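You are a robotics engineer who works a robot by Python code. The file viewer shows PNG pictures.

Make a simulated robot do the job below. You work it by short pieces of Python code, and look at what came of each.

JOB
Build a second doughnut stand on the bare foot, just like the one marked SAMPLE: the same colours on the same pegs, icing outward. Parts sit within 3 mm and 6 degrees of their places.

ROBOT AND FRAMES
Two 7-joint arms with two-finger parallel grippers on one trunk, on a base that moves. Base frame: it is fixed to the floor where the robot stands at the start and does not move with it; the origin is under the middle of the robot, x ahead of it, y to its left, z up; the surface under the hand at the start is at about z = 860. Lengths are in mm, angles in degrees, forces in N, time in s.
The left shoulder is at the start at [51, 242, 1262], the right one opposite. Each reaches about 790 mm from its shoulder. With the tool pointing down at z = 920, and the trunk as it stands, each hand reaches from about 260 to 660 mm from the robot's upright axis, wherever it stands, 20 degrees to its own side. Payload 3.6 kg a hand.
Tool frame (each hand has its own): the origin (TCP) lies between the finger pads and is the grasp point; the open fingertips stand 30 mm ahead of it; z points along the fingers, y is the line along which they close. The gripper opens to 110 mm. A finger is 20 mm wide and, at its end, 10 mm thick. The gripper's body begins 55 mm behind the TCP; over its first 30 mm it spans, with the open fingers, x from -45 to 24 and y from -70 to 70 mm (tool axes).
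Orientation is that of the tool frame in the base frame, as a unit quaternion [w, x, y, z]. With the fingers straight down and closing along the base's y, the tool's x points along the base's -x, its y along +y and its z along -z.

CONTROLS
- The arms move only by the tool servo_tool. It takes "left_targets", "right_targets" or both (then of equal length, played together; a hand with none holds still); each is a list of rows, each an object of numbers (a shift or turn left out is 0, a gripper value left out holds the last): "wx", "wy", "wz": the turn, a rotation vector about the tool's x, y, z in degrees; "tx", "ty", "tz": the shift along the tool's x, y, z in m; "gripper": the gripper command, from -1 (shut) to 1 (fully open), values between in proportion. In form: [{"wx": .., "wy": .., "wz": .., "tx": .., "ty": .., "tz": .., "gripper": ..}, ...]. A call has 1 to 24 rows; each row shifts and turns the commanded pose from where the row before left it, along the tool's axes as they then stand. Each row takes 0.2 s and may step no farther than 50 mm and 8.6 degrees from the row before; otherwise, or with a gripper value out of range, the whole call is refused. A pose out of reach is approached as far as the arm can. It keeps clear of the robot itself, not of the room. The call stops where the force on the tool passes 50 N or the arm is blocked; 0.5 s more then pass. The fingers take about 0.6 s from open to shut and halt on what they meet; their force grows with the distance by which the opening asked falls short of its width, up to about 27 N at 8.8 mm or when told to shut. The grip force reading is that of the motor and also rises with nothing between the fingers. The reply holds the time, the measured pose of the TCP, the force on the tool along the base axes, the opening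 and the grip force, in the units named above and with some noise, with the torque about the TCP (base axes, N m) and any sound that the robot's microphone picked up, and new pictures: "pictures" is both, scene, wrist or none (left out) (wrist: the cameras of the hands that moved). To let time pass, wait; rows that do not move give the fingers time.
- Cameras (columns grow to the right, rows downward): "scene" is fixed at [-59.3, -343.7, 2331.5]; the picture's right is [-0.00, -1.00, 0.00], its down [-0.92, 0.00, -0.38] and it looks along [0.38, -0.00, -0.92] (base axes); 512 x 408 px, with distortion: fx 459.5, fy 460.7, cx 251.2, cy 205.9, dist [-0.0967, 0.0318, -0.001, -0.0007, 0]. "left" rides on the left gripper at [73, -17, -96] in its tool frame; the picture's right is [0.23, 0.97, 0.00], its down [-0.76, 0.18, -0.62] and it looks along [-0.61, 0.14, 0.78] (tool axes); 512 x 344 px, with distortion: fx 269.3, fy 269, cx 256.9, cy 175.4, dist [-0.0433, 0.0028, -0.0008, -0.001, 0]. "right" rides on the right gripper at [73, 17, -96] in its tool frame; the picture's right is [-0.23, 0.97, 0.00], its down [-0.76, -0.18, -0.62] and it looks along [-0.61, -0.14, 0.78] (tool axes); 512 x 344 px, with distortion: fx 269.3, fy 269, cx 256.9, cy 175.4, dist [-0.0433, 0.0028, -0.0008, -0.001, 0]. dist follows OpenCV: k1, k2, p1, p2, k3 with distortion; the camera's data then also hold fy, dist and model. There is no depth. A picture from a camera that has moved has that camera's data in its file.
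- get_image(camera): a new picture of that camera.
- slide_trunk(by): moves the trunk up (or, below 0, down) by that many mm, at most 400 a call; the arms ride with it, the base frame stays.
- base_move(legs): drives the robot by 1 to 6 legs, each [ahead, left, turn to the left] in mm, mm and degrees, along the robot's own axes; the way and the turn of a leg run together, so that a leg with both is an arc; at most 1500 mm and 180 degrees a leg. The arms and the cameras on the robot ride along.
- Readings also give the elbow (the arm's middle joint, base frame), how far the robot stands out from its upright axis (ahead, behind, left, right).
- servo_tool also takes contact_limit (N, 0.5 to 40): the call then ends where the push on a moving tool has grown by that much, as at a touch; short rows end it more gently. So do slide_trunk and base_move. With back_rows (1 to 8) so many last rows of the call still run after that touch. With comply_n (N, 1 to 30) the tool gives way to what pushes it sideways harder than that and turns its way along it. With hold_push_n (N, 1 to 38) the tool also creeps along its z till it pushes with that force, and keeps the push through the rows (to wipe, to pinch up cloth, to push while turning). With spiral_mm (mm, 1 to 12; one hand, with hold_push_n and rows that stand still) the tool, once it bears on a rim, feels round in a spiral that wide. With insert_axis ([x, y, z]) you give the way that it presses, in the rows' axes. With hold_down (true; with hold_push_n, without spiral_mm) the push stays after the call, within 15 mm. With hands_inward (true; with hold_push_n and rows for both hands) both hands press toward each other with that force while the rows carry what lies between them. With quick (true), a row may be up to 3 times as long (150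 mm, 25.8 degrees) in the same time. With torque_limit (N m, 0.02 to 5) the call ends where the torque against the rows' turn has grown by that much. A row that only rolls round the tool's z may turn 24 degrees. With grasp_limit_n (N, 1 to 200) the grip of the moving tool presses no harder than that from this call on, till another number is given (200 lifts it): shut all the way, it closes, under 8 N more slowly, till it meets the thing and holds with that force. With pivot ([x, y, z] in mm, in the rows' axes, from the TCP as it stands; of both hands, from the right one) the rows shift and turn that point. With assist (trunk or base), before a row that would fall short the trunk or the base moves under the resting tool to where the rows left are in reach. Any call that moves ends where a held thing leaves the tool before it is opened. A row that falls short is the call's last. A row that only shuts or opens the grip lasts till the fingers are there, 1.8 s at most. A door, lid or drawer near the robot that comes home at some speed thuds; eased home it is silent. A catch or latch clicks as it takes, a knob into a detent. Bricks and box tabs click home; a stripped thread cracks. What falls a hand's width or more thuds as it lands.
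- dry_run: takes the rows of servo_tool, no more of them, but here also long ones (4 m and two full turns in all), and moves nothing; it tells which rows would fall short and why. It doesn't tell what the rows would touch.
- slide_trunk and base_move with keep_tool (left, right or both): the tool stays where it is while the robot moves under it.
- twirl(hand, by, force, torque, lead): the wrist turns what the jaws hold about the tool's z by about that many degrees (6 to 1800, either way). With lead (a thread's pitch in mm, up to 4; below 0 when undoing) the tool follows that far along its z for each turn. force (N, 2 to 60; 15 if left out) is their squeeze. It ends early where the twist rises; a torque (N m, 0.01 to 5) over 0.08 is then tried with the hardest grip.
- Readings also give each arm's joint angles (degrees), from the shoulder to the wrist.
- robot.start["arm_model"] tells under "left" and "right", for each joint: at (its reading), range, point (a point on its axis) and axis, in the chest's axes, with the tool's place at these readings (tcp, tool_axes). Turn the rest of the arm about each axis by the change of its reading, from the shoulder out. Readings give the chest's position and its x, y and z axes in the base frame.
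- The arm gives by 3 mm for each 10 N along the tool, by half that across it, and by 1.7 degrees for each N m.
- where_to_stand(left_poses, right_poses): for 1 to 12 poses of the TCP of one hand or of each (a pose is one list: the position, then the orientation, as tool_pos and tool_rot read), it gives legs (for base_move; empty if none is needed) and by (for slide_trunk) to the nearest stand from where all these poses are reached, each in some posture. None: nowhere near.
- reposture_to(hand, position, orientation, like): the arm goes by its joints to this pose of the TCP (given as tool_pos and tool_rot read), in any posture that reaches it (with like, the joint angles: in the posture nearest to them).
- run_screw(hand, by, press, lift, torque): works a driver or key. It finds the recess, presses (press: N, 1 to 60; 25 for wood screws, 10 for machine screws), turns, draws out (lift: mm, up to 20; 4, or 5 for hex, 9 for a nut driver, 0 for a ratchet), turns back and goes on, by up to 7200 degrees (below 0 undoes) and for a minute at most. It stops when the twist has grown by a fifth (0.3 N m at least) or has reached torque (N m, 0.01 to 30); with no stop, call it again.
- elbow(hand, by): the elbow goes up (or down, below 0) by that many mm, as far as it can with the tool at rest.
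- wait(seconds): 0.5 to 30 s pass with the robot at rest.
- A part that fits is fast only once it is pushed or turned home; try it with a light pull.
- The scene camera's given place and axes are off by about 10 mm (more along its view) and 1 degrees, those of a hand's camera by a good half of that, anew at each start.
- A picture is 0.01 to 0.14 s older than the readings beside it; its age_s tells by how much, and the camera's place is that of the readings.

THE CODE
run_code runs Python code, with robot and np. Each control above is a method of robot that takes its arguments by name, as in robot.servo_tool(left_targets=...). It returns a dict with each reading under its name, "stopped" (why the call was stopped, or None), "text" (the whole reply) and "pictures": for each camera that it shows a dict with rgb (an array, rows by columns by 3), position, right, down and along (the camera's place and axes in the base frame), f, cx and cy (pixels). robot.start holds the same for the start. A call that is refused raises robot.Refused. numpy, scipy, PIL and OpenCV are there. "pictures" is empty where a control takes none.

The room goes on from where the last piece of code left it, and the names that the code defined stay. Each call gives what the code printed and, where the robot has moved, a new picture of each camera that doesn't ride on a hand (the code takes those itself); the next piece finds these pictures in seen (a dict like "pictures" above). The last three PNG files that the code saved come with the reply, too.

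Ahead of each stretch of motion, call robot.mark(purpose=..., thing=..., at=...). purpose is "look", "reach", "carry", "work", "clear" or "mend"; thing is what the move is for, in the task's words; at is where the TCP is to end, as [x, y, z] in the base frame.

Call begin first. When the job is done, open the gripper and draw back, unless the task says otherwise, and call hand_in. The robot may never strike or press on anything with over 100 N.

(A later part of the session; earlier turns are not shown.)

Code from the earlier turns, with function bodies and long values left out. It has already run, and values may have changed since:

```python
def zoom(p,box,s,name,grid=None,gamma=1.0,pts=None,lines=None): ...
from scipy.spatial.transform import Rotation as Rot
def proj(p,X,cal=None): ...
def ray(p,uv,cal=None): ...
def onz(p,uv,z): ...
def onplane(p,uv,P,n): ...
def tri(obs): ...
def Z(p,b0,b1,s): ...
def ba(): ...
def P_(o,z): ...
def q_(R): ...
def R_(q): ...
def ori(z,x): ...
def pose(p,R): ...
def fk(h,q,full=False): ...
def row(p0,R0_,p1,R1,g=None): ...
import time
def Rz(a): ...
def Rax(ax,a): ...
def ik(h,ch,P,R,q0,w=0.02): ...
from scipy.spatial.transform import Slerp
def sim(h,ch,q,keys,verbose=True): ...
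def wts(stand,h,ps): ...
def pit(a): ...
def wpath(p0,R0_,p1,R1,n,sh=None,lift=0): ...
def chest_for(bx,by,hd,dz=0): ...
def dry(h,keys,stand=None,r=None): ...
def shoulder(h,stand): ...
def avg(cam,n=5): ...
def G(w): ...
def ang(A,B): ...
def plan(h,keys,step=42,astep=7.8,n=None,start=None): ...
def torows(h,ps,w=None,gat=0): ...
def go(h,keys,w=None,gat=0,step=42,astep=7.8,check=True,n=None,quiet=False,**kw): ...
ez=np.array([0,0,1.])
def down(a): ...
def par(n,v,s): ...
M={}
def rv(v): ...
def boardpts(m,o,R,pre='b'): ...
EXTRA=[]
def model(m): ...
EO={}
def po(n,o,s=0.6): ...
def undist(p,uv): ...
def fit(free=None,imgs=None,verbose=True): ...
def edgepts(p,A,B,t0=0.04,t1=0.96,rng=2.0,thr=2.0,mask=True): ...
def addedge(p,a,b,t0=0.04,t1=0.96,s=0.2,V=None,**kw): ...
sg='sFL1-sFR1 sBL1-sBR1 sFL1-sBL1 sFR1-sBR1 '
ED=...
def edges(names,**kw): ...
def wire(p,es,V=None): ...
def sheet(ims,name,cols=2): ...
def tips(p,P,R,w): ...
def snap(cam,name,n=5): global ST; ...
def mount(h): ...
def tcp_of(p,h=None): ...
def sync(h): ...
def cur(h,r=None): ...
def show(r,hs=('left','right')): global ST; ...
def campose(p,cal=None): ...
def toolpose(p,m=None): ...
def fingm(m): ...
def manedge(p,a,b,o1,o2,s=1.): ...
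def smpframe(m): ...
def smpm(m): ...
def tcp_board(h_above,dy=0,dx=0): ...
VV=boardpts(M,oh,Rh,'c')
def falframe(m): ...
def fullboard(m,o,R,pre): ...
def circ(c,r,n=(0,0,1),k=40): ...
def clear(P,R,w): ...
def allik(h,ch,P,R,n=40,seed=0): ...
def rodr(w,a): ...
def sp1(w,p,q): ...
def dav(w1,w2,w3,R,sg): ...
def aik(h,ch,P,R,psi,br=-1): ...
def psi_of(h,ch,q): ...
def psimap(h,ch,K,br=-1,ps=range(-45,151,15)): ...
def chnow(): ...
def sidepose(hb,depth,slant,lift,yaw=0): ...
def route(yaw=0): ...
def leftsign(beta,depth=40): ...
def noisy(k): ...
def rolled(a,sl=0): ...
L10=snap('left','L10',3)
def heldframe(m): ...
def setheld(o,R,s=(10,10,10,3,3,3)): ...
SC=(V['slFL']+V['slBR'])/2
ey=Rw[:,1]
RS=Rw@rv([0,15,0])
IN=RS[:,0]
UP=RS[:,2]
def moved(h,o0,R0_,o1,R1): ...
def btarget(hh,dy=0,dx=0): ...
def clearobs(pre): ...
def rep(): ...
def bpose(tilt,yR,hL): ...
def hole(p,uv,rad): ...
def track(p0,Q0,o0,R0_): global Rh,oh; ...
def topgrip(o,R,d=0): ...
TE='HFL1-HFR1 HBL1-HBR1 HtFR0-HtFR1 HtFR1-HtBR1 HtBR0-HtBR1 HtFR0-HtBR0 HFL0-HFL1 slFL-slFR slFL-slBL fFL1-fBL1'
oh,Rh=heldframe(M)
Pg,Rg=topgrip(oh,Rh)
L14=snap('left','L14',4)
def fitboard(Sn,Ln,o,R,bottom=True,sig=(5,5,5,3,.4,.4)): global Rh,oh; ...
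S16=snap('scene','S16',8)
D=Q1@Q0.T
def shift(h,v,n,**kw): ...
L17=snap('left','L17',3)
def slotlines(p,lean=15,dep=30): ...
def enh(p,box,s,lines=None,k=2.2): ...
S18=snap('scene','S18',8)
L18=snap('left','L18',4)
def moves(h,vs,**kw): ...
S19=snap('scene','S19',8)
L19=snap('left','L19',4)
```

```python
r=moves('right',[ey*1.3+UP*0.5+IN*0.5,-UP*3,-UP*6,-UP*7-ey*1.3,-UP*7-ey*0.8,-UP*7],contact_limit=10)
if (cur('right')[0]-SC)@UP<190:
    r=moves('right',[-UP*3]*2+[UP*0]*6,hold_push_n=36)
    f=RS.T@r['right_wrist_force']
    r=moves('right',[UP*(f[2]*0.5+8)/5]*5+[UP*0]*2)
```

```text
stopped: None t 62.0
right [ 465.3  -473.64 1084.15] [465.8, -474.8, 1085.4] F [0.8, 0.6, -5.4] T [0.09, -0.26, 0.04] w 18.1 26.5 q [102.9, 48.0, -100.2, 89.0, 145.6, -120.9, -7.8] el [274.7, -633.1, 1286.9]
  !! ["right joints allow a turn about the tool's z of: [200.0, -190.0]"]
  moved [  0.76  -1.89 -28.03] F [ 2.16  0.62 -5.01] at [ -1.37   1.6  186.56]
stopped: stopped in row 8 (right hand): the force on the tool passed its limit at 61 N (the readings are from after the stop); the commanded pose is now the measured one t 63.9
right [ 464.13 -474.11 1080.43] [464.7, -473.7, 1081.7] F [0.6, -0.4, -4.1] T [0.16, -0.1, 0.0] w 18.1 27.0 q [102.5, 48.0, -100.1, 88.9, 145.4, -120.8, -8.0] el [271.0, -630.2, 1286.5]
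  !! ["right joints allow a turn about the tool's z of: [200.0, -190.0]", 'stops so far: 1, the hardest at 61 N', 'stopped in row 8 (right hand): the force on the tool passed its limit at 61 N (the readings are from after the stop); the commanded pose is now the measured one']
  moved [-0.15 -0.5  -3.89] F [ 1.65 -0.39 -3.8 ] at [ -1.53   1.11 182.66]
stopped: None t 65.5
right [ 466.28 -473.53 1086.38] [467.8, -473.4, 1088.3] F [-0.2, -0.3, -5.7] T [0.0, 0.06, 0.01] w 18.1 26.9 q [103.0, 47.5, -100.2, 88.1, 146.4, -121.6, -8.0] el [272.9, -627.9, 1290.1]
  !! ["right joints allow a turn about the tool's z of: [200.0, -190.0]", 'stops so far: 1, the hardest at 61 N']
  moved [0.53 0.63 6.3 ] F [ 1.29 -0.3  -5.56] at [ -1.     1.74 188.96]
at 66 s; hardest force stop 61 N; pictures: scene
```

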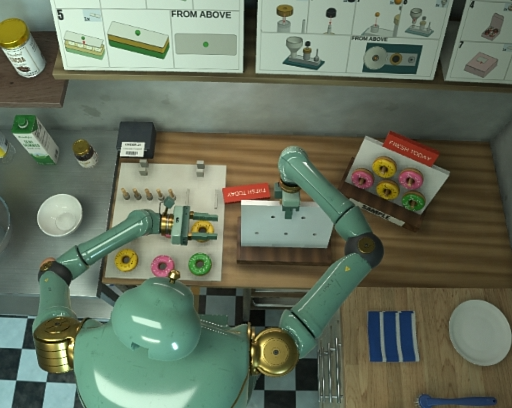

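```python
robot.mark(purpose='clear',thing='board of the doughnut stand',at=[440,-470,1215])
r=robot.servo_tool(right_targets=[{'tz':0.005},{'tz':0.004},{'gripper':G(50)}]); show(r,('right',))
p,R=cur('right')
r=go('right',[(p+UP*85+IN*3,R),([440,-470,1215],R)])
S20=snap('scene','S20',10); L20=snap('left','L20',4); R20=snap('right','R20',4)
fitboard(S20,L20,btarget(-29),RS,bottom=False,sig=(3,3,3,.3,2,.3))
zoom(S20,(220,165,355,280),9,'s.png',10,0.7); zoom(R20,None,2.8,'r.png',20,0.7,lines=wire(R20,TE+' '+sg))
```

```text
stopped: None t 66.4
right [ 465.86 -474.17 1077.9 ] [464.5, -474.2, 1079.6] F [0.5, 0.6, -0.5] T [-0.01, -0.02, 0.0] w 49.9 0.0 q [102.0, 48.0, -99.9, 88.8, 145.0, -120.5, -8.4] el [272.4, -633.0, 1283.5]
  !! ["right joints allow a turn about the tool's z of: [200.0, -190.0]", 'stops so far: 1, the hardest at 61 N']
NOT RUN: right hand would fall short: row 4, 5 (row 4: joint 5 at its end (1 is at the shoulder); short by 12.0 mm and 0.0 degrees; another posture of the arm reaches the last pose; with assist the robot looks for a place from which the rows are in reach)
Traceback (most recent call last):
  File "code63", line 5, in <module>
    r=go('right',[(p+UP*85+IN*3,R),([440,-470,1215],R)])
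  File "code18", line 28, in go
    if 'every row' not in t: print('NOT RUN:',t); raise RuntimeError('dry run')
                                                  ^^^^^^^^^^^^^^^^^^^^^^^^^^^^^
RuntimeError: dry run
at 66 s; pictures: scene
```

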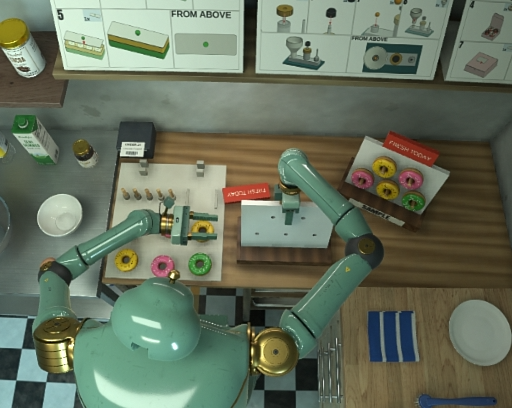

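```python
S20=snap('scene','S20',10); L20=snap('left','L20',4); R20=snap('right','R20',4)
fitboard(S20,L20,btarget(-29),RS,bottom=False,sig=(3,3,3,.3,2,.3))
zoom(R20,None,2.8,'r.png',20,0.7,lines=wire(R20,TE+' '+sg))
sgx=Rz(7.35)[:,0]; sgy=Rz(7.35)[:,1]; SGP=np.array([607.4,-351.1,872.5])
def lpick(sl,off=52):
    z=-ez*np.cos(np.radians(sl))-sgy*np.sin(np.radians(sl)); tip=SGP+sgy*off; tip[2]=863.5+9.5*np.sin(np.radians(sl)); return tip-30*z,ori(z,-sgy+ez)
def rplace(b,hh,xs=-1):
    z=-UP*np.cos(np.radians(b))+ey*np.sin(np.radians(b)); return SC+UP*(205+12+hh)-30*z,ori(z,xs*ey)
for st in ((0,-170,-1,0),(0,-170,-1,-80),(0,-170,-1,80),(0,-230,-12,0),(0,-290,-21,0)):
    ch=chest_for(*st); print(st)
    psimap('left',ch,[('lp%d'%s_,)+lpick(s_) for s_ in (30,45,55)])
    psimap('right',ch,[('r%d_%d'%(b,hh),)+rplace(b,hh) for b in (-20,0,25) for hh in (30,)])
```

```text
no edge L20 HBL0 HBL1
cost 10.8 37
held [ 400.98 -474.43  879.96   -0.11    1.21   -0.09] +- [1.01 0.5  2.13 0.2  0.39 0.2 ]
n_L20 [-0.79 -0.08 -0.08 -0.02 -0.06  0.  ] +- [0.36 0.29 0.38 0.04 0.05 0.06]
HFL0 [-10.32 139.39 -27.56] -23.954008076252876
HBL0 [  7.87 139.35 -27.95] -29.031446911188937
HFR0 [ -10.91 -140.42  -27.06] -23.315273630949832
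HBR0 [   7.28 -140.46  -27.44] -28.392712465885893
HFL1 [ -5.43 139.79 205.32] 199.73231777342892
HFR1 [  -6.02 -140.01  205.83] 200.37105221873173
TCP in board [  7.04   1.25 208.18] rot [-1.11 -0.77  0.09] abs [-0.1   1.2  -0.12]
(0, -170, -1, 0)
           -45   -30   -15     0    15    30    45    60    75    90   105   120   135   150
    lp30     -     -     -     -     -     -     -     -     -     -     -     -     -     -
    lp45     -     -     -     -     -     -     -     -     -     -     -     -     -     -
    lp55     -     -     -     -     -     -     -     -     -     -     -     -     -     -
           -45   -30   -15     0    15    30    45    60    75    90   105   120   135   150
 r-20_30     -     -     -     -     -     -     -     -     -     -   4/5   6/5   3/5  -7/3
   r0_30     -     -     -     -     -     -     -     - -15/5   2/5   2/5   0/5  -7/5 -15/5
  r25_30     -     -     -     -     -     -     -  -6/5   0/5  -2/5  -7/5 -15/5  -6/5  -3/2
(0, -170, -1, -80)
           -45   -30   -15     0    15    30    45    60    75    90   105   120   135   150
    lp30 -14/2  -9/2  -4/2   1/2   6/2  10/7   9/7   9/7  11/7  14/7  16/2  13/5  -4/5  -7/5
    lp45 -12/2  -6/2   0/2   6/2  12/2  17/2  19/7  20/7  23/7  26/2  18/5  -2/5  -5/5  -2/3
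    lp55 -10/2  -4/2   2/2   8/2  15/2  20/2  25/2  28/2  30/2  22/5   1/5  -7/5   8/3  -4/3
           -45   -30   -15     0    15    30    45    60    75    90   105   120   135   150
 r-20_30     -     -     -     -     -     -     -     -     -     - -10/5  -8/5  -7/5 -11/5
   r0_30     -     -     -     -     -     -     -     -     - -11/5 -12/5 -12/5 -14/5 -11/2
  r25_30     -     -     -     -     -     -     -     - -15/5 -15/5 -13/5  -6/5   2/5  -4/2
(0, -170, -1, 80)
           -45   -30   -15     0    15    30    45    60    75    90   105   120   135   150
    lp30     -     -     -     -     -     -     -     -     -     -     -     -     -     -
    lp45     -     -     -     -     -     -     -     -     -     -     -     -     -     -
    lp55     -     -     -     -     -     -     -     -     -     -     -     -     -     -
           -45   -30   -15     0    15    30    45    60    75    90   105   120   135   150
 r-20_30  -2/2     -     -     -     -     -     -     -     -  13/6  20/5  17/5   7/3  -6/3
   r0_30     -     -     -     -     -     -     -     -  15/6  17/5  14/5   8/5   0/5 -10/3
  r25_30     -     -     -     -     -     -  -4/6  13/5  12/5   7/5   0/5  -9/5 -11/5  -3/2
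(0, -230, -12, 0)
           -45   -30   -15     0    15    30    45    60    75    90   105   120   135   150
    lp30  -2/2   3/2  10/2  16/2  18/7  16/7  14/7  14/7  16/7  19/7  24/7  19/5  -1/5  -5/3
    lp45   0/2   6/2  13/2  20/2  27/2  30/7  30/7  31/7  35/7  35/5  16/5  -7/5   3/5  -5/3
    lp55   3/2   8/2  15/2  21/2  28/2  34/2  40/2  44/2  33/5  15/5  -6/5   0/5   8/3  -5/3
           -45   -30   -15     0    15    30    45    60    75    90   105   120   135   150
 r-20_30     -     -     -     -     -     -     -     -     -     -   2/5   1/5  -2/5 -10/5
   r0_30     -     -     -     -     -     -     -     -  -3/5   3/5   1/5  -4/5 -12/5  -9/5
  r25_30     -     -     -     -     -     -     -   3/5   3/5  -1/5  -8/5 -14/5  -3/5  -5/3
(0, -290, -21, 0)
           -45   -30   -15     0    15    30    45    60    75    90   105   120   135   150
    lp30   2/2   9/2  18/2  17/7  13/7  11/7   9/7   9/7  11/7  13/7  19/7  21/3   5/3  -9/1
    lp45   5/2  12/2  20/2  28/2  26/7  26/7  26/7  28/7  32/7  38/7  25/5  -2/5   5/3  -9/3
    lp55   8/2  14/2  21/2  29/2  37/7  37/7  40/7  44/7  38/5  22/5   0/5  -1/5   7/3  -7/3
           -45   -30   -15     0    15    30    45    60    75    90   105   120   135   150
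 r-20_30     -     -     -     -     -     -     -     -     -  -8/6   2/5  -3/5 -12/5 -10/5
   r0_30     -     -     -     -     -     -     -     -   4/6   5/5  -1/5  -9/5 -12/5  -1/5
  r25_30     -     -     -     -     -     -   4/6  11/5   6/5  -1/5 -10/5 -11/5   0/5   2/3
at 66 s; pictures: r.png
```

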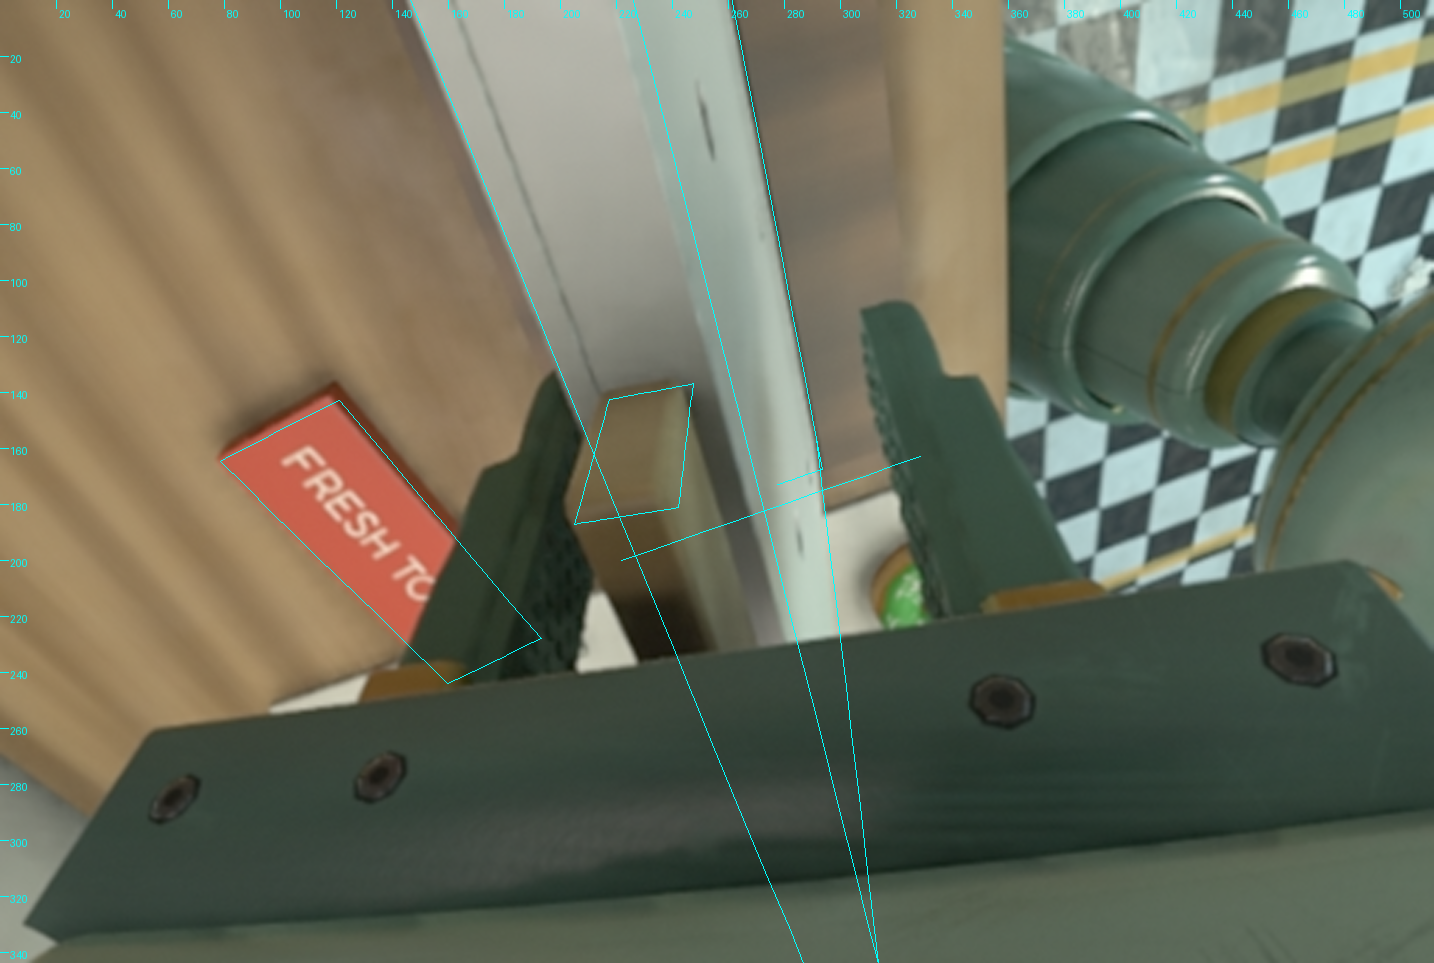

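```python
# sign frame: x = into the text face (back), y = toward the F end, z = sign up ; origin = centre
RSG0=np.array([-ez,-sgy,-sgx]).T; print(np.linalg.det(RSG0))
Pl,Rl=lpick(45); relL=(RSG0.T@(Pl-SGP),RSG0.T@Rl)
relR=(np.array([0,0,-27.7+10+30]),ori([0,0,-1],[0,-1,0]))
def hoframe(yaw,tilt,pitch=0):
    R=Rz(yaw)@RSG0; R=Rax(R[:,1],-tilt)@R; return Rax(R[:,2],pitch)@R
def at(o,R,rel,back=0): return o+R@rel[0]-back*(R@rel[1])[:,2],R@rel[1]
print(hoframe(50,40))
ch=chest_for(0,-170,-1,70); res=[]
def best(h,ch,k,ps): 
    o=[aik(h,ch,k[0],k[1],p) for p in ps]; m=[-99 if x is None else x[1] for x in o]; return min(m)
for x in (430,480,530):
  for y in (-150,-220,-290):
    for z in (1100,1170):
      for yaw in (30,50,70,90):
        for tilt in (15,30,45,60):
            o=np.array([x,y,z]); R=hoframe(yaw,tilt)
            a=best('left',ch,at(o,R,relL),(45,75)); b=min(best('right',ch,at(o,R,relR),(55,85)),best('right',ch,at(o,R,relR,80),(55,85)))
            res.append((min(a,b),round(a),round(b),x,y,z,yaw,tilt))
res.sort(reverse=True)
for x in res[:25]: print(x[1:])
```

```text
1.0000000000000002
[[-0.35  0.84 -0.41]
 [-0.54 -0.54 -0.64]
 [-0.77 -0.    0.64]]
(42, 44, 530, -290, 1100, 50, 60)
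(42, 42, 530, -290, 1170, 50, 60)
(39, 43, 530, -220, 1170, 50, 60)
(40, 37, 530, -290, 1170, 50, 45)
(41, 37, 530, -290, 1100, 50, 45)
(39, 36, 530, -220, 1100, 50, 45)
(36, 39, 530, -150, 1100, 50, 45)
(38, 35, 530, -290, 1100, 70, 60)
(35, 36, 530, -220, 1170, 50, 45)
(38, 35, 530, -290, 1100, 50, 30)
(33, 39, 530, -150, 1170, 50, 45)
(35, 33, 530, -220, 1100, 50, 30)
(32, 33, 480, -220, 1100, 50, 60)
(36, 32, 530, -290, 1170, 50, 30)
(32, 35, 530, -220, 1100, 50, 15)
(32, 32, 530, -290, 1170, 50, 15)
(31, 33, 480, -290, 1170, 50, 60)
(31, 34, 530, -150, 1100, 50, 30)
(37, 31, 480, -290, 1100, 50, 60)
(31, 40, 530, -220, 1100, 70, 60)
(32, 30, 530, -220, 1170, 50, 30)
(30, 34, 530, -150, 1170, 50, 60)
(29, 45, 530, -220, 1100, 50, 60)
(30, 29, 530, -220, 1170, 50, 15)
(37, 29, 530, -290, 1100, 70, 45)
at 66 s; pictures: none, as the robot has not moved
```

```python
def go2(kl,kr,wl=None,wr=None,gatl=0,gatr=0,step=42,astep=7.8,**kw):
    n=max(len(plan('left',kl,step,astep)),len(plan('right',kr,step,astep)))
    pl=plan('left',kl,step,astep,n); pr=plan('right',kr,step,astep,n)
    a=dict(left_targets=torows('left',pl,wl,gatl),right_targets=torows('right',pr,wr,gatr))
    t=robot.dry_run(**a)['text']
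    if 'every row' not in t: print('NOT RUN',t); raise RuntimeError('dry run')
    r=robot.servo_tool(**a,**kw); show(r); print('  rows',n,'miss',cur('left')[0]-pl[-1][0],cur('right')[0]-pr[-1][0]); return r
HO=np.array([510,-290,1200.]); RHO=hoframe(40,55)
st2=(0,-230,-12,0); st3=(0,-230,-12,70)
def before(k,st):
    c1,A1=chest_for(*st); c0,A0=chnow(); Mx=A0@A1.T; return Mx@(np.array(k[0],float)-c1)+c0,Mx@k[1]
kR=at(HO,RHO,relR); kL=at(HO,RHO,relL)
psimap('left',chest_for(*st3),[('ho',)+kL]); psimap('right',chest_for(*st3),[('ho',)+kR,('pre',)+at(HO,RHO,relR,90),('pl',)+rplace(0,30)])
pre=(Pl+ez*125+sgy*15,Rl); kl=before(pre,st2); print(kl[0])
wait_=(np.array([400,-380,1240.]),Rz(11)@kR[1])
p,R=cur('right')
print(dry('right',[('u',p+UP*80+IN*2,R),('w',)+wait_]))
r=go2([kl],[(p+UP*80+IN*2,R),(p+UP*112+IN*-20+ey*20,Slerp([0,1],Rot.from_matrix([R,wait_[1]]))(.25).as_matrix()),wait_],wl=85,wr=50)
r=robot.base_move(legs=[[7,-60,-11]]); show(r); print(r['robot x, y, heading'])
L21=snap('left','L21'); S21=snap('scene','S21',8); R21=snap('right','R21')
zoom(L21,None,2.8,'l.png',20,0.8,lines=wire(L21,sg+'mFR-mBR')); zoom(R21,None,2.8,'r.png',20,0.8)
```

```text
-45   -30   -15     0    15    30    45    60    75    90   105   120   135   150
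      ho     -     -  12/2  24/2  29/4  29/4  29/4  29/4  29/4  29/4   1/7  10/3   4/2  -6/2
           -45   -30   -15     0    15    30    45    60    75    90   105   120   135   150
      ho -25/2 -15/2  -5/2   4/2  14/2  22/2  30/2  36/2  40/2  41/2  40/2  30/3  17/3   1/5
     pre     -     -     -     -   1/6  23/6  32/7  36/7  41/7  45/4  43/5  31/3  17/3  -5/5
      pl     -     -     -     -     -     -     -  -3/6  17/6  16/5  10/5   2/5  -6/5 -13/5
[ 593.25  -91.78 1015.67]
every row is in reach
NOT RUN right hand would fall short: row 5, 6, 7 (row 5: joint 5 at its end (1 is at the shoulder); short by 6.0 mm and 4.0 degrees; another posture of the arm reaches the last pose; with assist the robot looks for a place from which the rows are in reach)
Traceback (most recent call last):
  File "code66", line 19, in <module>
    r=go2([kl],[(p+UP*80+IN*2,R),(p+UP*112+IN*-20+ey*20,Slerp([0,1],Rot.from_matrix([R,wait_[1]]))(.25).as_matrix()),wait_],wl=85,wr=50)
  File "code66", line 7, in go2
    if 'every row' not in t: print('NOT RUN',t); raise RuntimeError('dry run')
                                                 ^^^^^^^^^^^^^^^^^^^^^^^^^^^^^
RuntimeError: dry run
at 66 s; pictures: scene
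```

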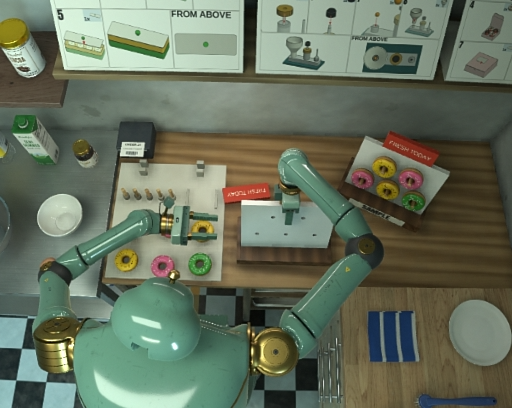

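```python
robot.mark(purpose='reach',thing='FRESH TODAY sign',at=Pl.round().tolist())
r=go2([kl],[(p+UP*50+IN*2,R),(p+UP*86+IN*1,Rax(ey,-6)@R),wait_],wl=85,wr=50)
r=robot.base_move(legs=[[7,-60,-11]]); show(r); print(r['robot x, y, heading'])
L21=snap('left','L21'); S21=snap('scene','S21',8); R21=snap('right','R21')
zoom(L21,None,2.8,'l.png',20,0.8,lines=wire(L21,sg+'mFR-mBR')); zoom(R21,None,2.8,'r.png',20,0.8)
```

```text
stopped: None t 71.3
left [ 591.2   -92.82 1015.94] [592.0, -94.2, 1016.2] F [0.7, 0.3, 0.4] T [-0.01, 0.03, 0.02] w 84.9 0.1 q [75.8, 33.3, -78.9, 77.2, 115.7, -56.3, 156.3] el [322.1, 211.8, 1176.0]
right [ 398.99 -379.9  1239.63] [398.5, -379.5, 1239.3] F [0.5, 0.3, 0.5] T [0.03, -0.01, 0.04] w 49.9 0.1 q [139.1, 66.8, -112.4, 125.5, 135.5, -71.3, 106.6] el [155.9, -693.1, 1354.0]
  !! ["left joints allow a turn about the tool's z of: [330.0, -50.0]", "right joints allow a turn about the tool's z of: [80.0, -290.0]", 'stops so far: 1, the hardest at 61 N']
  rows 19 miss [-2.05 -1.04  0.27] [-1.01  0.1  -0.37]
stopped: None t 73.0
left [ 595.22 -268.42 1015.46] [595.4, -270.3, 1016.2] F [-0.4, 0.0, -0.4] T [0.01, 0.0, 0.0] w 84.9 0.0 q [75.8, 33.4, -78.8, 77.1, 115.8, -56.4, 156.2] el [387.7, 80.9, 1172.7]
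right [ 352.08 -514.1  1239.99] [352.7, -513.8, 1240.0] F [0.1, -0.3, -0.1] T [0.01, 0.02, 0.02] w 49.9 0.1 q [139.1, 66.7, -112.4, 125.4, 135.6, -71.3, 106.5] el [55.4, -775.0, 1357.0]
  !! ['stops so far: 1, the hardest at 61 N']
[-1.2, -235.7, -12.1]
at 73 s; pictures: scene, l.png, r.png
```

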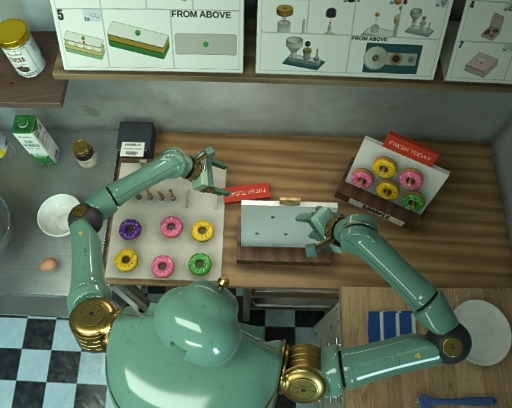

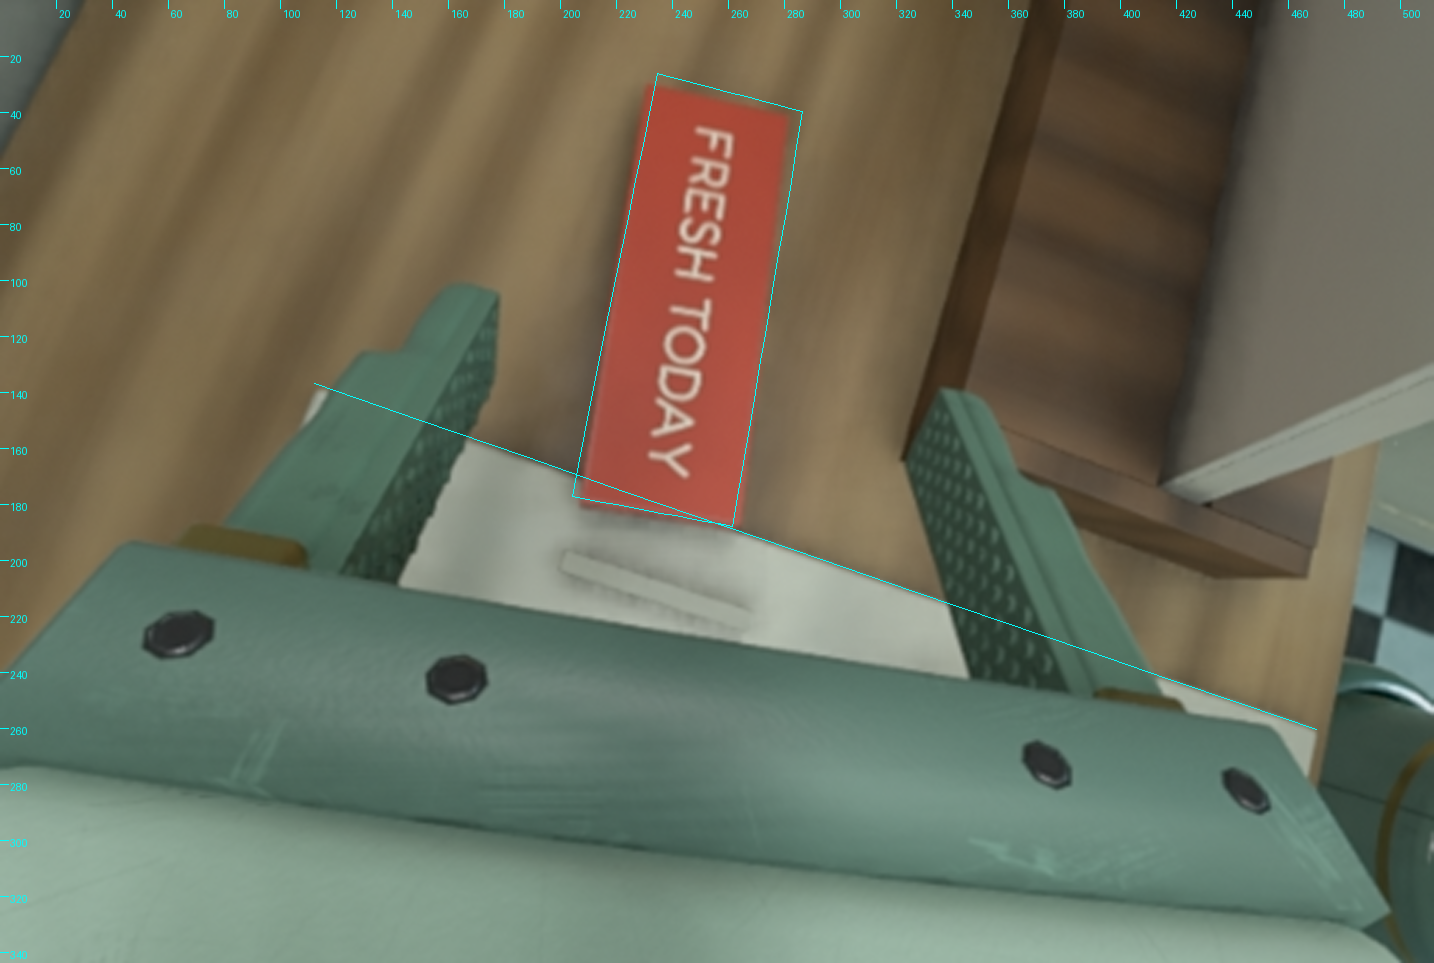

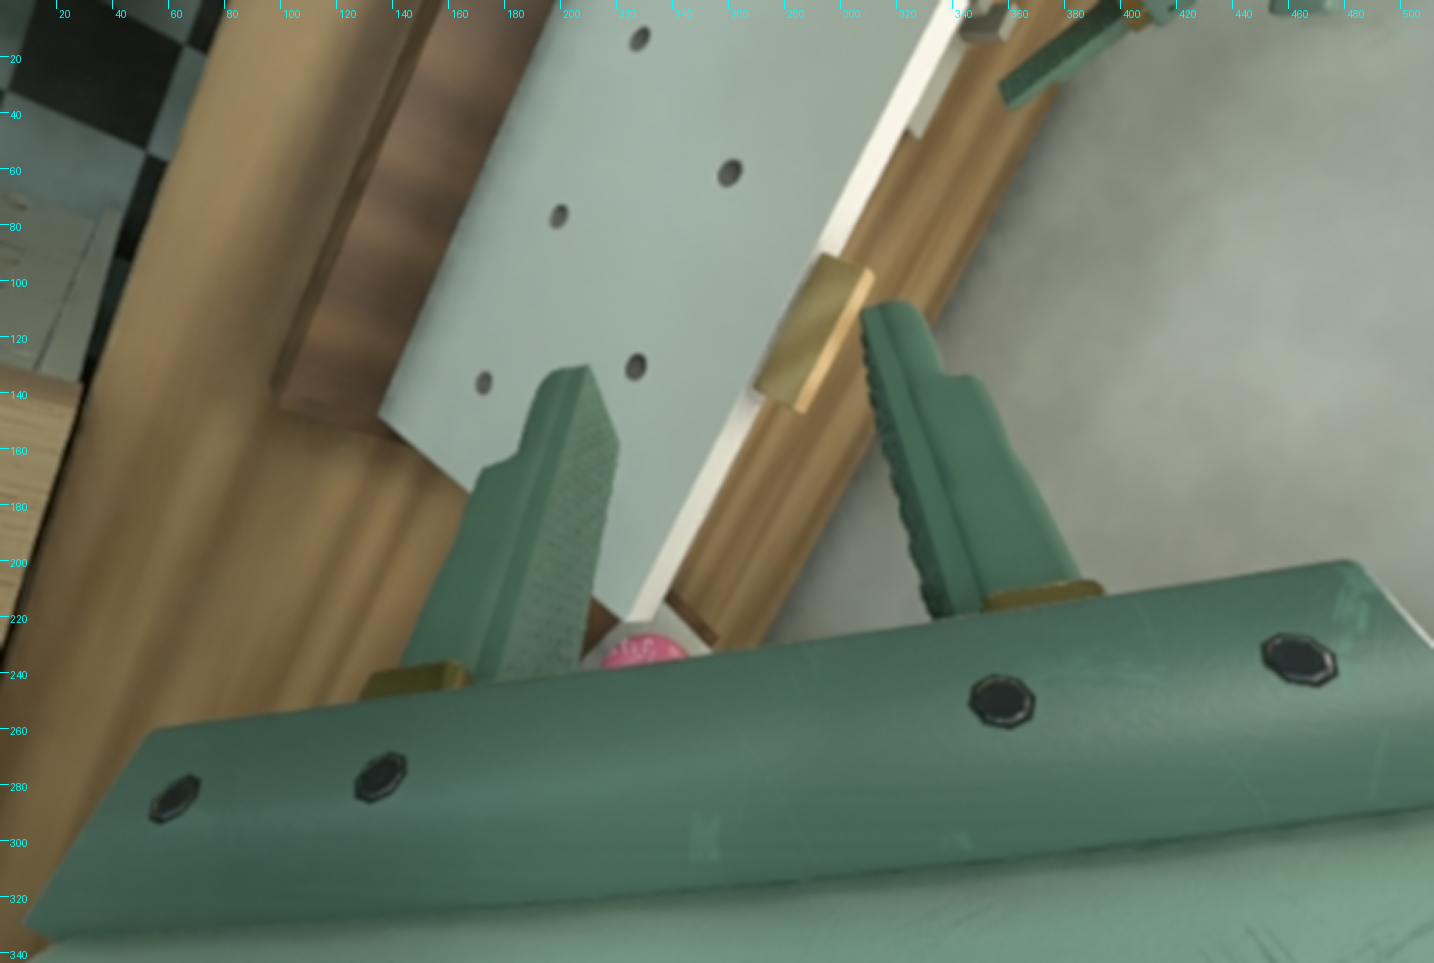

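```python
par('sgt',[2,0,18],[2,.7,3])
def signm(m):
    x,y,a,zs=m['sign']; Ls,Hs=m['signd']; R=rv([0,0,a])@rv([m['sgt'][0],m['sgt'][1],0]); o=np.array([x,y,zs]); V={}
    for sn,s in (('L',1),('R',-1)):
        for fn,f in (('F',-1),('B',1)): V['s'+fn+sn+'1']=o+R@[f*Hs/2,s*Ls/2,0]; V['s'+fn+sn+'0']=o+R@[f*Hs/2,s*Ls/2,-m['sgt'][2]]
    return V
EXTRA.append(signm)
l21=Z(L21,0,0,2.8); r21=Z(R21,0,0,2.8); r20=Z(R20,0,0,2.8); l14=Z(L14,0,0,2.8); l10=Z(L10,0,0,2.8)
for k in ('L21','R21','R20','L10'): noisy(k)
clearobs('H'); setheld(oh,Rh,(3,3,3,.3,2,.3))
for k,o in [('sBR1',l21(651,82)),('sFR1',l21(793,116)),('sBL1',l21(579,505)),('sFL1',l21(739,528)),('sFR1',r20(333,395)),('sFR0',r20(337,381)),('sBR1',r20(218,457)),('sBR1',l14(64,212)),('sFR1',l14(209,260)),('sBR1',l10(307,399)),('sFR1',l10(419,415)),
  ('HtFL0',r21(822,252)),('HtFR0',r21(752,388)),('HtBL1',r21(876,272)),('HtBR1',r21(805,414))]: po(k,o,.9)
for k,o in [('Hh3',r21(639,39)),('Hh4',r21(559,216)),('Hh5',r21(484,383)),('Hh1',r21(730,172)),('Hh2',r21(636,366))]: po(k,(R21,hole(R21,o[1],4.5)[0]),.2)
V=model(M)
for k in ('Hh1','Hh2','Hh3','Hh4','Hh5'): po(k,(S20,hole(S20,proj(S20,V[k]),2)[0]),.3)
fit(['sign','sgt','held','n_L21','n_R21'],None,False)
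ED['L21']=sg+'mFR-mBR:.02:.15 mBR-mFR:.16:.55 fBL0-fBR0:.05:.6 fFL1-fBL1:.02:.3'; ED['R21']='HBL1-HBR1:.15:.36 HBR1-HBL1:.02:.35 HFL1-HFR1:.65:.98 HFR0-HFR1:.15:.5 fFL0-fFR0:.2:.98'
ED['R20']='sBL1-sBR1 sFL1-sFR1 sFR1-sBR1'
edges(['L21','R21','R20','R0','R6','L1','S2']); EO.pop(('R0','fFL1','fBL1'),None)
t0=time.time(); fit([k for k in M if k not in('smp','ssg','fal','Hb','st0')]); print(time.time()-t0); rep()
```

```text
no edge R6 XBL1 XBR1
no edge L1 sFL1 sBL1
  pt fFR1 L1 [-1.61 -0.19]
  pt sBL1 L2 [ 1.11 -1.26]
  pt btFL0 L2 [-1.04 -1.94]
  pt btFL1 L2 [-1.21 -0.12]
  pt bFL0 L2 [-3.37 -0.57]
  pt XBL0 L6 [-1.38  0.15]
  pt SFL1 L6 [-2.04 -1.42]
  pt SFLf L6 [-0.38 -2.03]
  pt sBR1 L21 [-1.35  0.18]
  pt sFR1 L21 [-1.54 -0.1 ]
  pt sBL1 L21 [-0.12 -1.22]
  pt sFR1 R20 [-1.79 -0.05]
  pt sBR1 R20 [-1.04  0.69]
  pt sBR1 L14 [-1.04 -0.08]
  pt HtFL0 R21 [-0.32 -1.42]
  pt HtBL1 R21 [0.02 1.08]
  edge L2 slFL slFR [0.88 0.64]
  edge L3 bBL1 bBR1 [-0.05 -0.87]
  edge S bFR0 bFR1 [0.74 0.73]
  edge L5 slBL slBR [-0.78  0.14]
cost 183.0 985
scene [ 4.87 -9.66 14.13  0.28  0.69 -0.6 ] +- [2.22 2.38 0.52 0.09 0.08 0.02]
left [ 1.29  2.39 -4.15  0.24 -0.26 -0.35] +- [0.13 0.19 0.24 0.03 0.03 0.03]
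right [-1.17  1.28 -0.98 -0.3  -0.38 -0.34] +- [0.16 0.22 0.25 0.05 0.04 0.04]
tz [860.91] +- [0.32]
foot [ 433.55 -474.72   -1.09  904.12] +- [0.14 0.15 0.03 0.2 ]
footd [304.96 149.92 -26.63  22.05 280.68] +- [0.21 0.14 0.12 0.15 0.28]
brd [688.48 -89.88 872.97   0.1   -0.03  -1.09] +- [0.35 0.23 2.48 0.08 0.1  0.08]
brdd [279.86 229.55  18.38  90.27 175.29  89.76] +- [0.22 2.49 0.14 2.52 2.5  0.24]
ten [60.06  9.75 21.61] +- [0.6  0.21 0.15]
sign [ 608.52 -351.41    9.45  881.43] +- [0.19 0.16 0.09 0.3 ]
signd [159.82  54.82] +- [0.23 0.16]
mat [516.32 -86.33  -1.17 419.12 378.92 866.3 ] +- [0.29 0.14 0.04 0.43 0.24 0.26]
P_peg1 [596.39  62.26 928.  ] +- [6.59 2.15 8.51]
P_peg2 [593.2   21.75 930.71] +- [2.06 1.55 2.31]
P_peg3 [592.29 -18.1  930.99] +- [1.69 1.36 1.87]
P_peg4 [592.36 -58.17 930.33] +- [1.08 0.81 1.87]
P_peg5 [590.6  -98.13 930.51] +- [0.61 0.55 1.14]
P_labTR [ 494.98 -885.75  900.66] +- [1.62 2.4  2.28]
P_labBR [ 492.71 -884.66  863.91] +- [1.72 2.53 2.65]
P_sfootBR [ 473.22 -933.62  859.29] +- [1.61 2.81 2.67]
P_sbrdBR [ 521.26 -942.54  902.91] +- [2.37 4.29 3.56]
fing [ 9.54 29.61  0.78] +- [0.1  0.29 0.14]
scr [ 23.16  25.22  45.97 -64.34] +- [0.4  0.21 0.35 0.33]
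n_L0 [ 0.01 -0.2  -0.49  0.06 -0.01  0.02] +- [0.33 0.34 0.33 0.04 0.04 0.04]
n_R0 [-0.08 -0.48 -0.47  0.1  -0.05 -0.01] +- [0.3  0.31 0.27 0.04 0.04 0.04]
n_L1 [-0.45 -0.13  0.26 -0.01 -0.04 -0.02] +- [0.31 0.31 0.27 0.04 0.04 0.04]
n_R1 [-0.11 -0.03  0.02 -0.   -0.02 -0.02] +- [0.37 0.35 0.38 0.05 0.05 0.05]
n_L2 [-0.52  0.01  0.75 -0.01 -0.04 -0.07] +- [0.27 0.27 0.24 0.04 0.03 0.03]
n_L3 [-0.23  0.25 -0.05 -0.08  0.   -0.08] +- [0.27 0.27 0.36 0.04 0.05 0.04]
n_L5 [ 0.36 -0.07 -0.49  0.07 -0.02  0.04] +- [0.28 0.3  0.34 0.04 0.04 0.04]
n_L6 [ 0.34 -0.38 -0.04  0.05  0.    0.05] +- [0.29 0.32 0.37 0.05 0.05 0.05]
n_R6 [ 0.37  0.35  0.4  -0.06 -0.    0.05] +- [0.37 0.36 0.3  0.05 0.05 0.04]
held [ 401.03 -474.95  879.13   -0.07    1.24   -0.14] +- [0.76 0.51 0.75 0.12 0.33 0.12]
n_R11 [ 0.56  0.56 -0.03 -0.07  0.09  0.03] +- [0.4  0.37 0.34 0.05 0.05 0.05]
n_R12 [ 0.57  0.55 -0.04 -0.07  0.09  0.03] +- [0.4  0.38 0.36 0.05 0.05 0.06]
n_R13 [-0.66  0.01 -0.62 -0.01 -0.1  -0.03] +- [0.4  0.38 0.45 0.06 0.05 0.06]
n_L14 [-0.31  0.27 -0.07 -0.03  0.01  0.02] +- [0.36 0.31 0.37 0.05 0.05 0.06]
n_L15 [-0.31  0.27  0.   -0.03  0.01  0.02] +- [0.36 0.31 0.38 0.05 0.05 0.06]
n_L16 [-0.3   0.26  0.02 -0.03  0.01  0.01] +- [0.36 0.31 0.38 0.05 0.05 0.06]
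n_L18 [-0.29 -0.04 -0.21 -0.01  0.03  0.04] +- [0.35 0.31 0.38 0.05 0.05 0.06]
n_L19 [-0.39  0.04 -0.3  -0.    0.02  0.04] +- [0.35 0.31 0.38 0.05 0.05 0.06]
n_L20 [-0.39 -0.3   0.34  0.02 -0.05 -0.02] +- [0.36 0.32 0.38 0.05 0.05 0.06]
sgt [ 2.91 -0.77 16.55] +- [0.17 0.28 2.  ]
n_L21 [-0.04 -0.64  0.22  0.06 -0.03  0.  ] +- [0.32 0.31 0.34 0.06 0.06 0.04]
n_R21 [ 0.37 -0.37  0.06  0.06  0.07 -0.02] +- [0.41 0.41 0.47 0.06 0.05 0.06]
n_R20 [ 0.25 -0.11  0.04  0.02  0.03 -0.  ] +- [0.4  0.37 0.46 0.06 0.06 0.06]
n_L10 [ 0.16  0.17  0.09 -0.02  0.03 -0.01] +- [0.46 0.46 0.49 0.06 0.06 0.07]
17.74058246612549
HFL0 [ -9.97 138.9  -28.25] -24.70941568075318
HBL0 [  8.4  138.85 -28.65] -29.84716889176093
HFR0 [ -10.73 -140.96  -27.95] -24.22278442965785
HBR0 [   7.64 -141.01  -28.35] -29.360537640665598
HFL1 [ -4.94 139.13 204.63] 198.93952378640176
HFR1 [  -5.7  -140.73  204.93] 199.42615503749732
at 73 s; pictures: none, as the robot has not moved
```

```python
Rs_=rv([0,0,M['sign'][2]])@rv([M['sgt'][0],-.3,0]); sgx,sgy,sgz=Rs_.T; SGP=np.array([M['sign'][0],M['sign'][1],M['sign'][3]])-9*sgz
RSG0=np.array([-sgz,-sgy,-sgx]).T
z=-(sgz+sgy)/np.sqrt(2); tip=SGP+sgy*50-sgz*3.5; Pl=tip-30*z; Rl=ori(z,-sgy+sgz); print(Pl,(tip-9.5*Rl[:,0])[2])
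relL=(RSG0.T@(Pl-SGP),RSG0.T@Rl)
r=go('left',[(Pl+ez*45+sgy*3,Rl),(Pl+ez*1,Rl)],step=30)
L22=snap('left','L22',3); zoom(L22,None,2.8,'l.png',20,0.8,lines=wire(L22,sg))
p,R=cur('left'); print(RSG0.T@(p-Pl))
```

```text
[ 596.87 -281.7   893.74] 865.1145582151793
stopped: None t 74.5
left [ 598.25 -281.37  893.24] [598.8, -282.9, 893.7] F [0.1, 0.5, -0.7] T [0.04, 0.0, 0.0] w 84.9 0.1 q [65.0, 23.9, -78.7, 61.0, 110.6, -49.1, 144.4] el [375.1, 36.5, 1114.5]
  !! ["left joints allow a turn about the tool's z of: [320.0, -60.0]", 'stops so far: 1, the hardest at 61 N']
  rows 5 miss [ 1.38  0.33 -1.5 ] 0.39 []
[ 0.52 -0.07 -1.42]
at 74 s; pictures: scene, l.png
```

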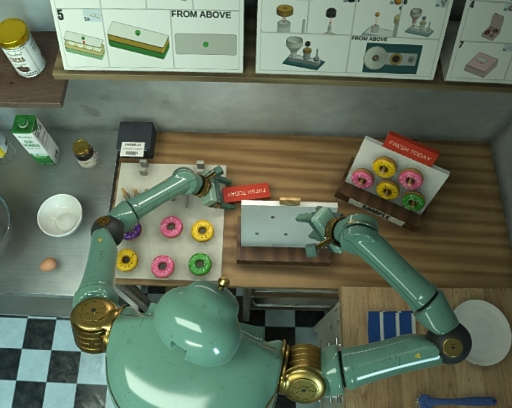

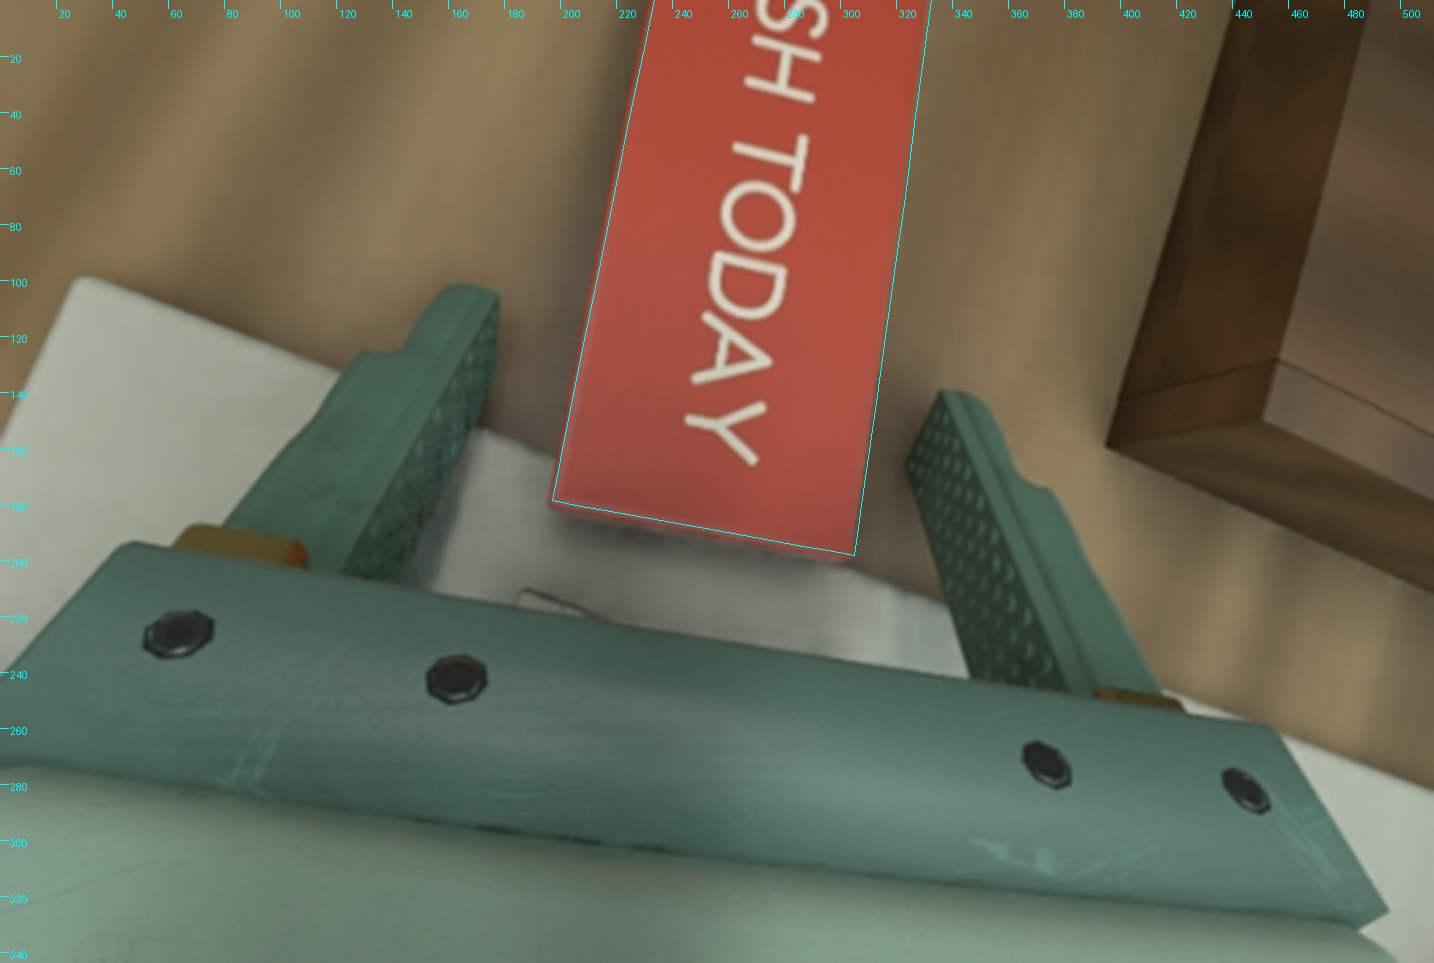

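```python
p,R=cur('left')
r=robot.servo_tool(left_targets=[row(p,R,p-sgx*1.2,R,G(62)),{'gripper':-1}]); show(r,('left',))
L23=snap('left','L23',3)
assert 50<r['left_gripper_width']<57
robot.mark(purpose='carry',thing='FRESH TODAY sign, to the right hand',at=at(HO,RHO,relL)[0].round().tolist())
r=robot.slide_trunk(by=70); show(r); print(r['chest position'],r['chest axes'])
L24=snap('left','L24',3); sheet([zoom(L23,(120,0,400,240),2.5,None),zoom(L24,(120,0,400,240),2.5,None)],'l.png')
RHO=hoframe(40,55); kR=at(HO,RHO,relR); kL=at(HO,RHO,relL)
psimap('left',chnow(),[('ho',)+kL]); psimap('right',chnow(),[('ho',)+kR,('pre',)+at(HO,RHO,relR,90),('pl',)+rplace(0,30)])
```

```text
stopped: None t 75.5
left [ 597.48 -281.64  893.68] [597.5, -283.2, 895.5] F [0.2, -0.6, 1.6] T [0.03, -0.01, -0.01] w 54.8 26.8 q [65.1, 23.9, -78.9, 61.3, 110.3, -49.0, 144.9] el [378.1, 35.9, 1117.4]
  !! ["left joints allow a turn about the tool's z of: [320.0, -60.0]", 'stops so far: 1, the hardest at 61 N']
stopped: None t 76.9
left [ 596.81 -281.88  964.65] [596.5, -283.7, 964.4] F [-1.4, 0.1, -0.3] T [0.04, 0.01, 0.02] w 54.8 27.2 q [55.0, 18.4, -58.1, 56.8, 98.7, -61.5, 145.7] el [350.3, 18.3, 1154.4]
right [ 354.01 -514.12 1308.1 ] [353.9, -513.7, 1308.3] F [0.8, 0.3, 0.1] T [-0.02, 0.02, 0.01] w 49.9 0.0 q [108.9, 66.4, -81.1, 122.5, 132.9, -84.3, 114.3] el [71.2, -778.2, 1373.7]
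  !! ['stops so far: 1, the hardest at 61 N']
[19.2, -236.9, 1331.5] [[0.9767, -0.2084, -0.0506], [0.2086, 0.978, 0.0001], [0.0495, -0.0107, 0.9987]]
           -45   -30   -15     0    15    30    45    60    75    90   105   120   135   150
      ho     -     -  11/2  24/2  25/4  25/4  25/4  25/4  25/4  25/4  25/4  11/1   4/2  -7/2
           -45   -30   -15     0    15    30    45    60    75    90   105   120   135   150
      ho -25/2 -15/2  -5/2   4/2  14/2  23/2  30/2  37/2  41/2  42/2  41/2  30/3  17/3  -8/5
     pre     -     -     -     -   0/6  24/6  33/7  38/7  43/7  45/5  38/5  28/5  11/5 -14/5
      pl     -     -     -     -     -     -     - -12/6  16/6  16/5  10/5   3/5  -5/5 -15/5
at 77 s; pictures: scene, l.png
```

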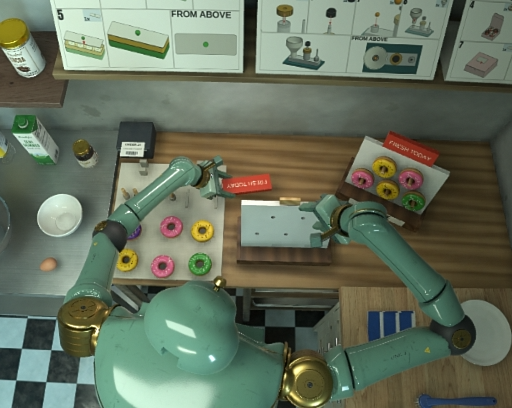

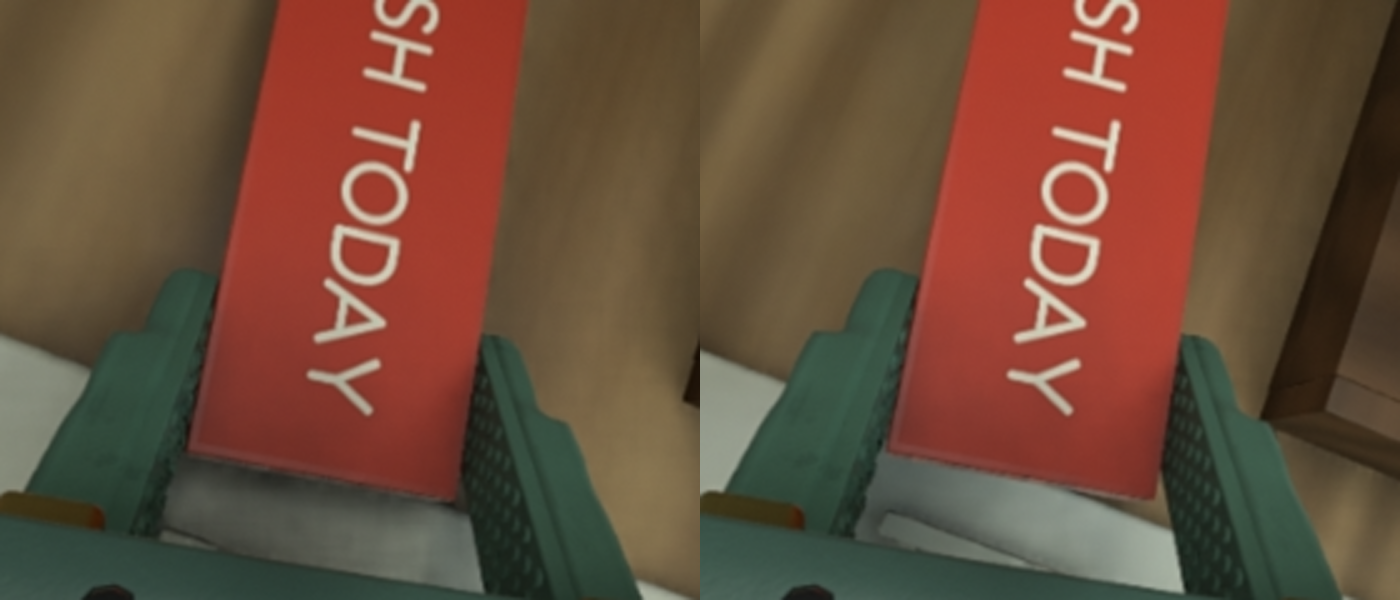

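```python
p,R=cur('left'); Rm=Slerp([0,1],Rot.from_matrix([R,kL[1]]))(.55).as_matrix()
r=go2([([545,-262,1130],Rm),kL],[at(HO,RHO,relR,62)],wr=50,step=30,astep=6.5)
L25=snap('left','L25',3); R25=snap('right','R25',4); S25=snap('scene','S25',6)
def signpts(o,R,T=18,pre='g'):
    return {pre+a+b+c:o+R@[x*T/2,y*80,z*27.5] for a,x in (('T',-1),('K',1)) for b,y in (('F',1),('Y',-1)) for c,z in (('0',-1),('1',1))}
GE='gTF0-gTY0 gTF1-gTY1 gTF0-gTF1 gTY0-gTY1 gKF1-gKY1 gTF1-gKF1 gTY1-gKY1 gKY0-gKY1 gTY0-gKY0'
p,R=cur('left'); P23,R23=tcp_of(L23); D=R@R23.T; og=p+D@(SGP-P23); Rg=D@RSG0; VV=signpts(og,Rg)
zoom(R25,None,2.8,'r.png',20,0.8,lines=wire(R25,GE,VV)); zoom(L25,None,2.8,'l.png',20,0.8,lines=wire(L25,GE,VV)[:4]); zoom(S25,(160,130,300,240),9,'s.png',10,.9,lines=wire(S25,GE,VV))
```

```text
NOT RUN left hand would fall short: row 11, 12 (row 11: joint 5, 7 at its end (1 is at the shoulder); short by 20.0 mm and 5.0 degrees; another posture of the arm reaches the last pose; with assist the robot looks for a place from which the rows are in reach)
Traceback (most recent call last):
  File "code71", line 3, in <module>
    r=go2([([545,-262,1130],Rm),kL],[at(HO,RHO,relR,62)],wr=50,step=30,astep=6.5)
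  File "code66", line 7, in go2
    if 'every row' not in t: print('NOT RUN',t); raise RuntimeError('dry run')
                                                 ^^^^^^^^^^^^^^^^^^^^^^^^^^^^^
RuntimeError: dry run
at 77 s; pictures: scene
```

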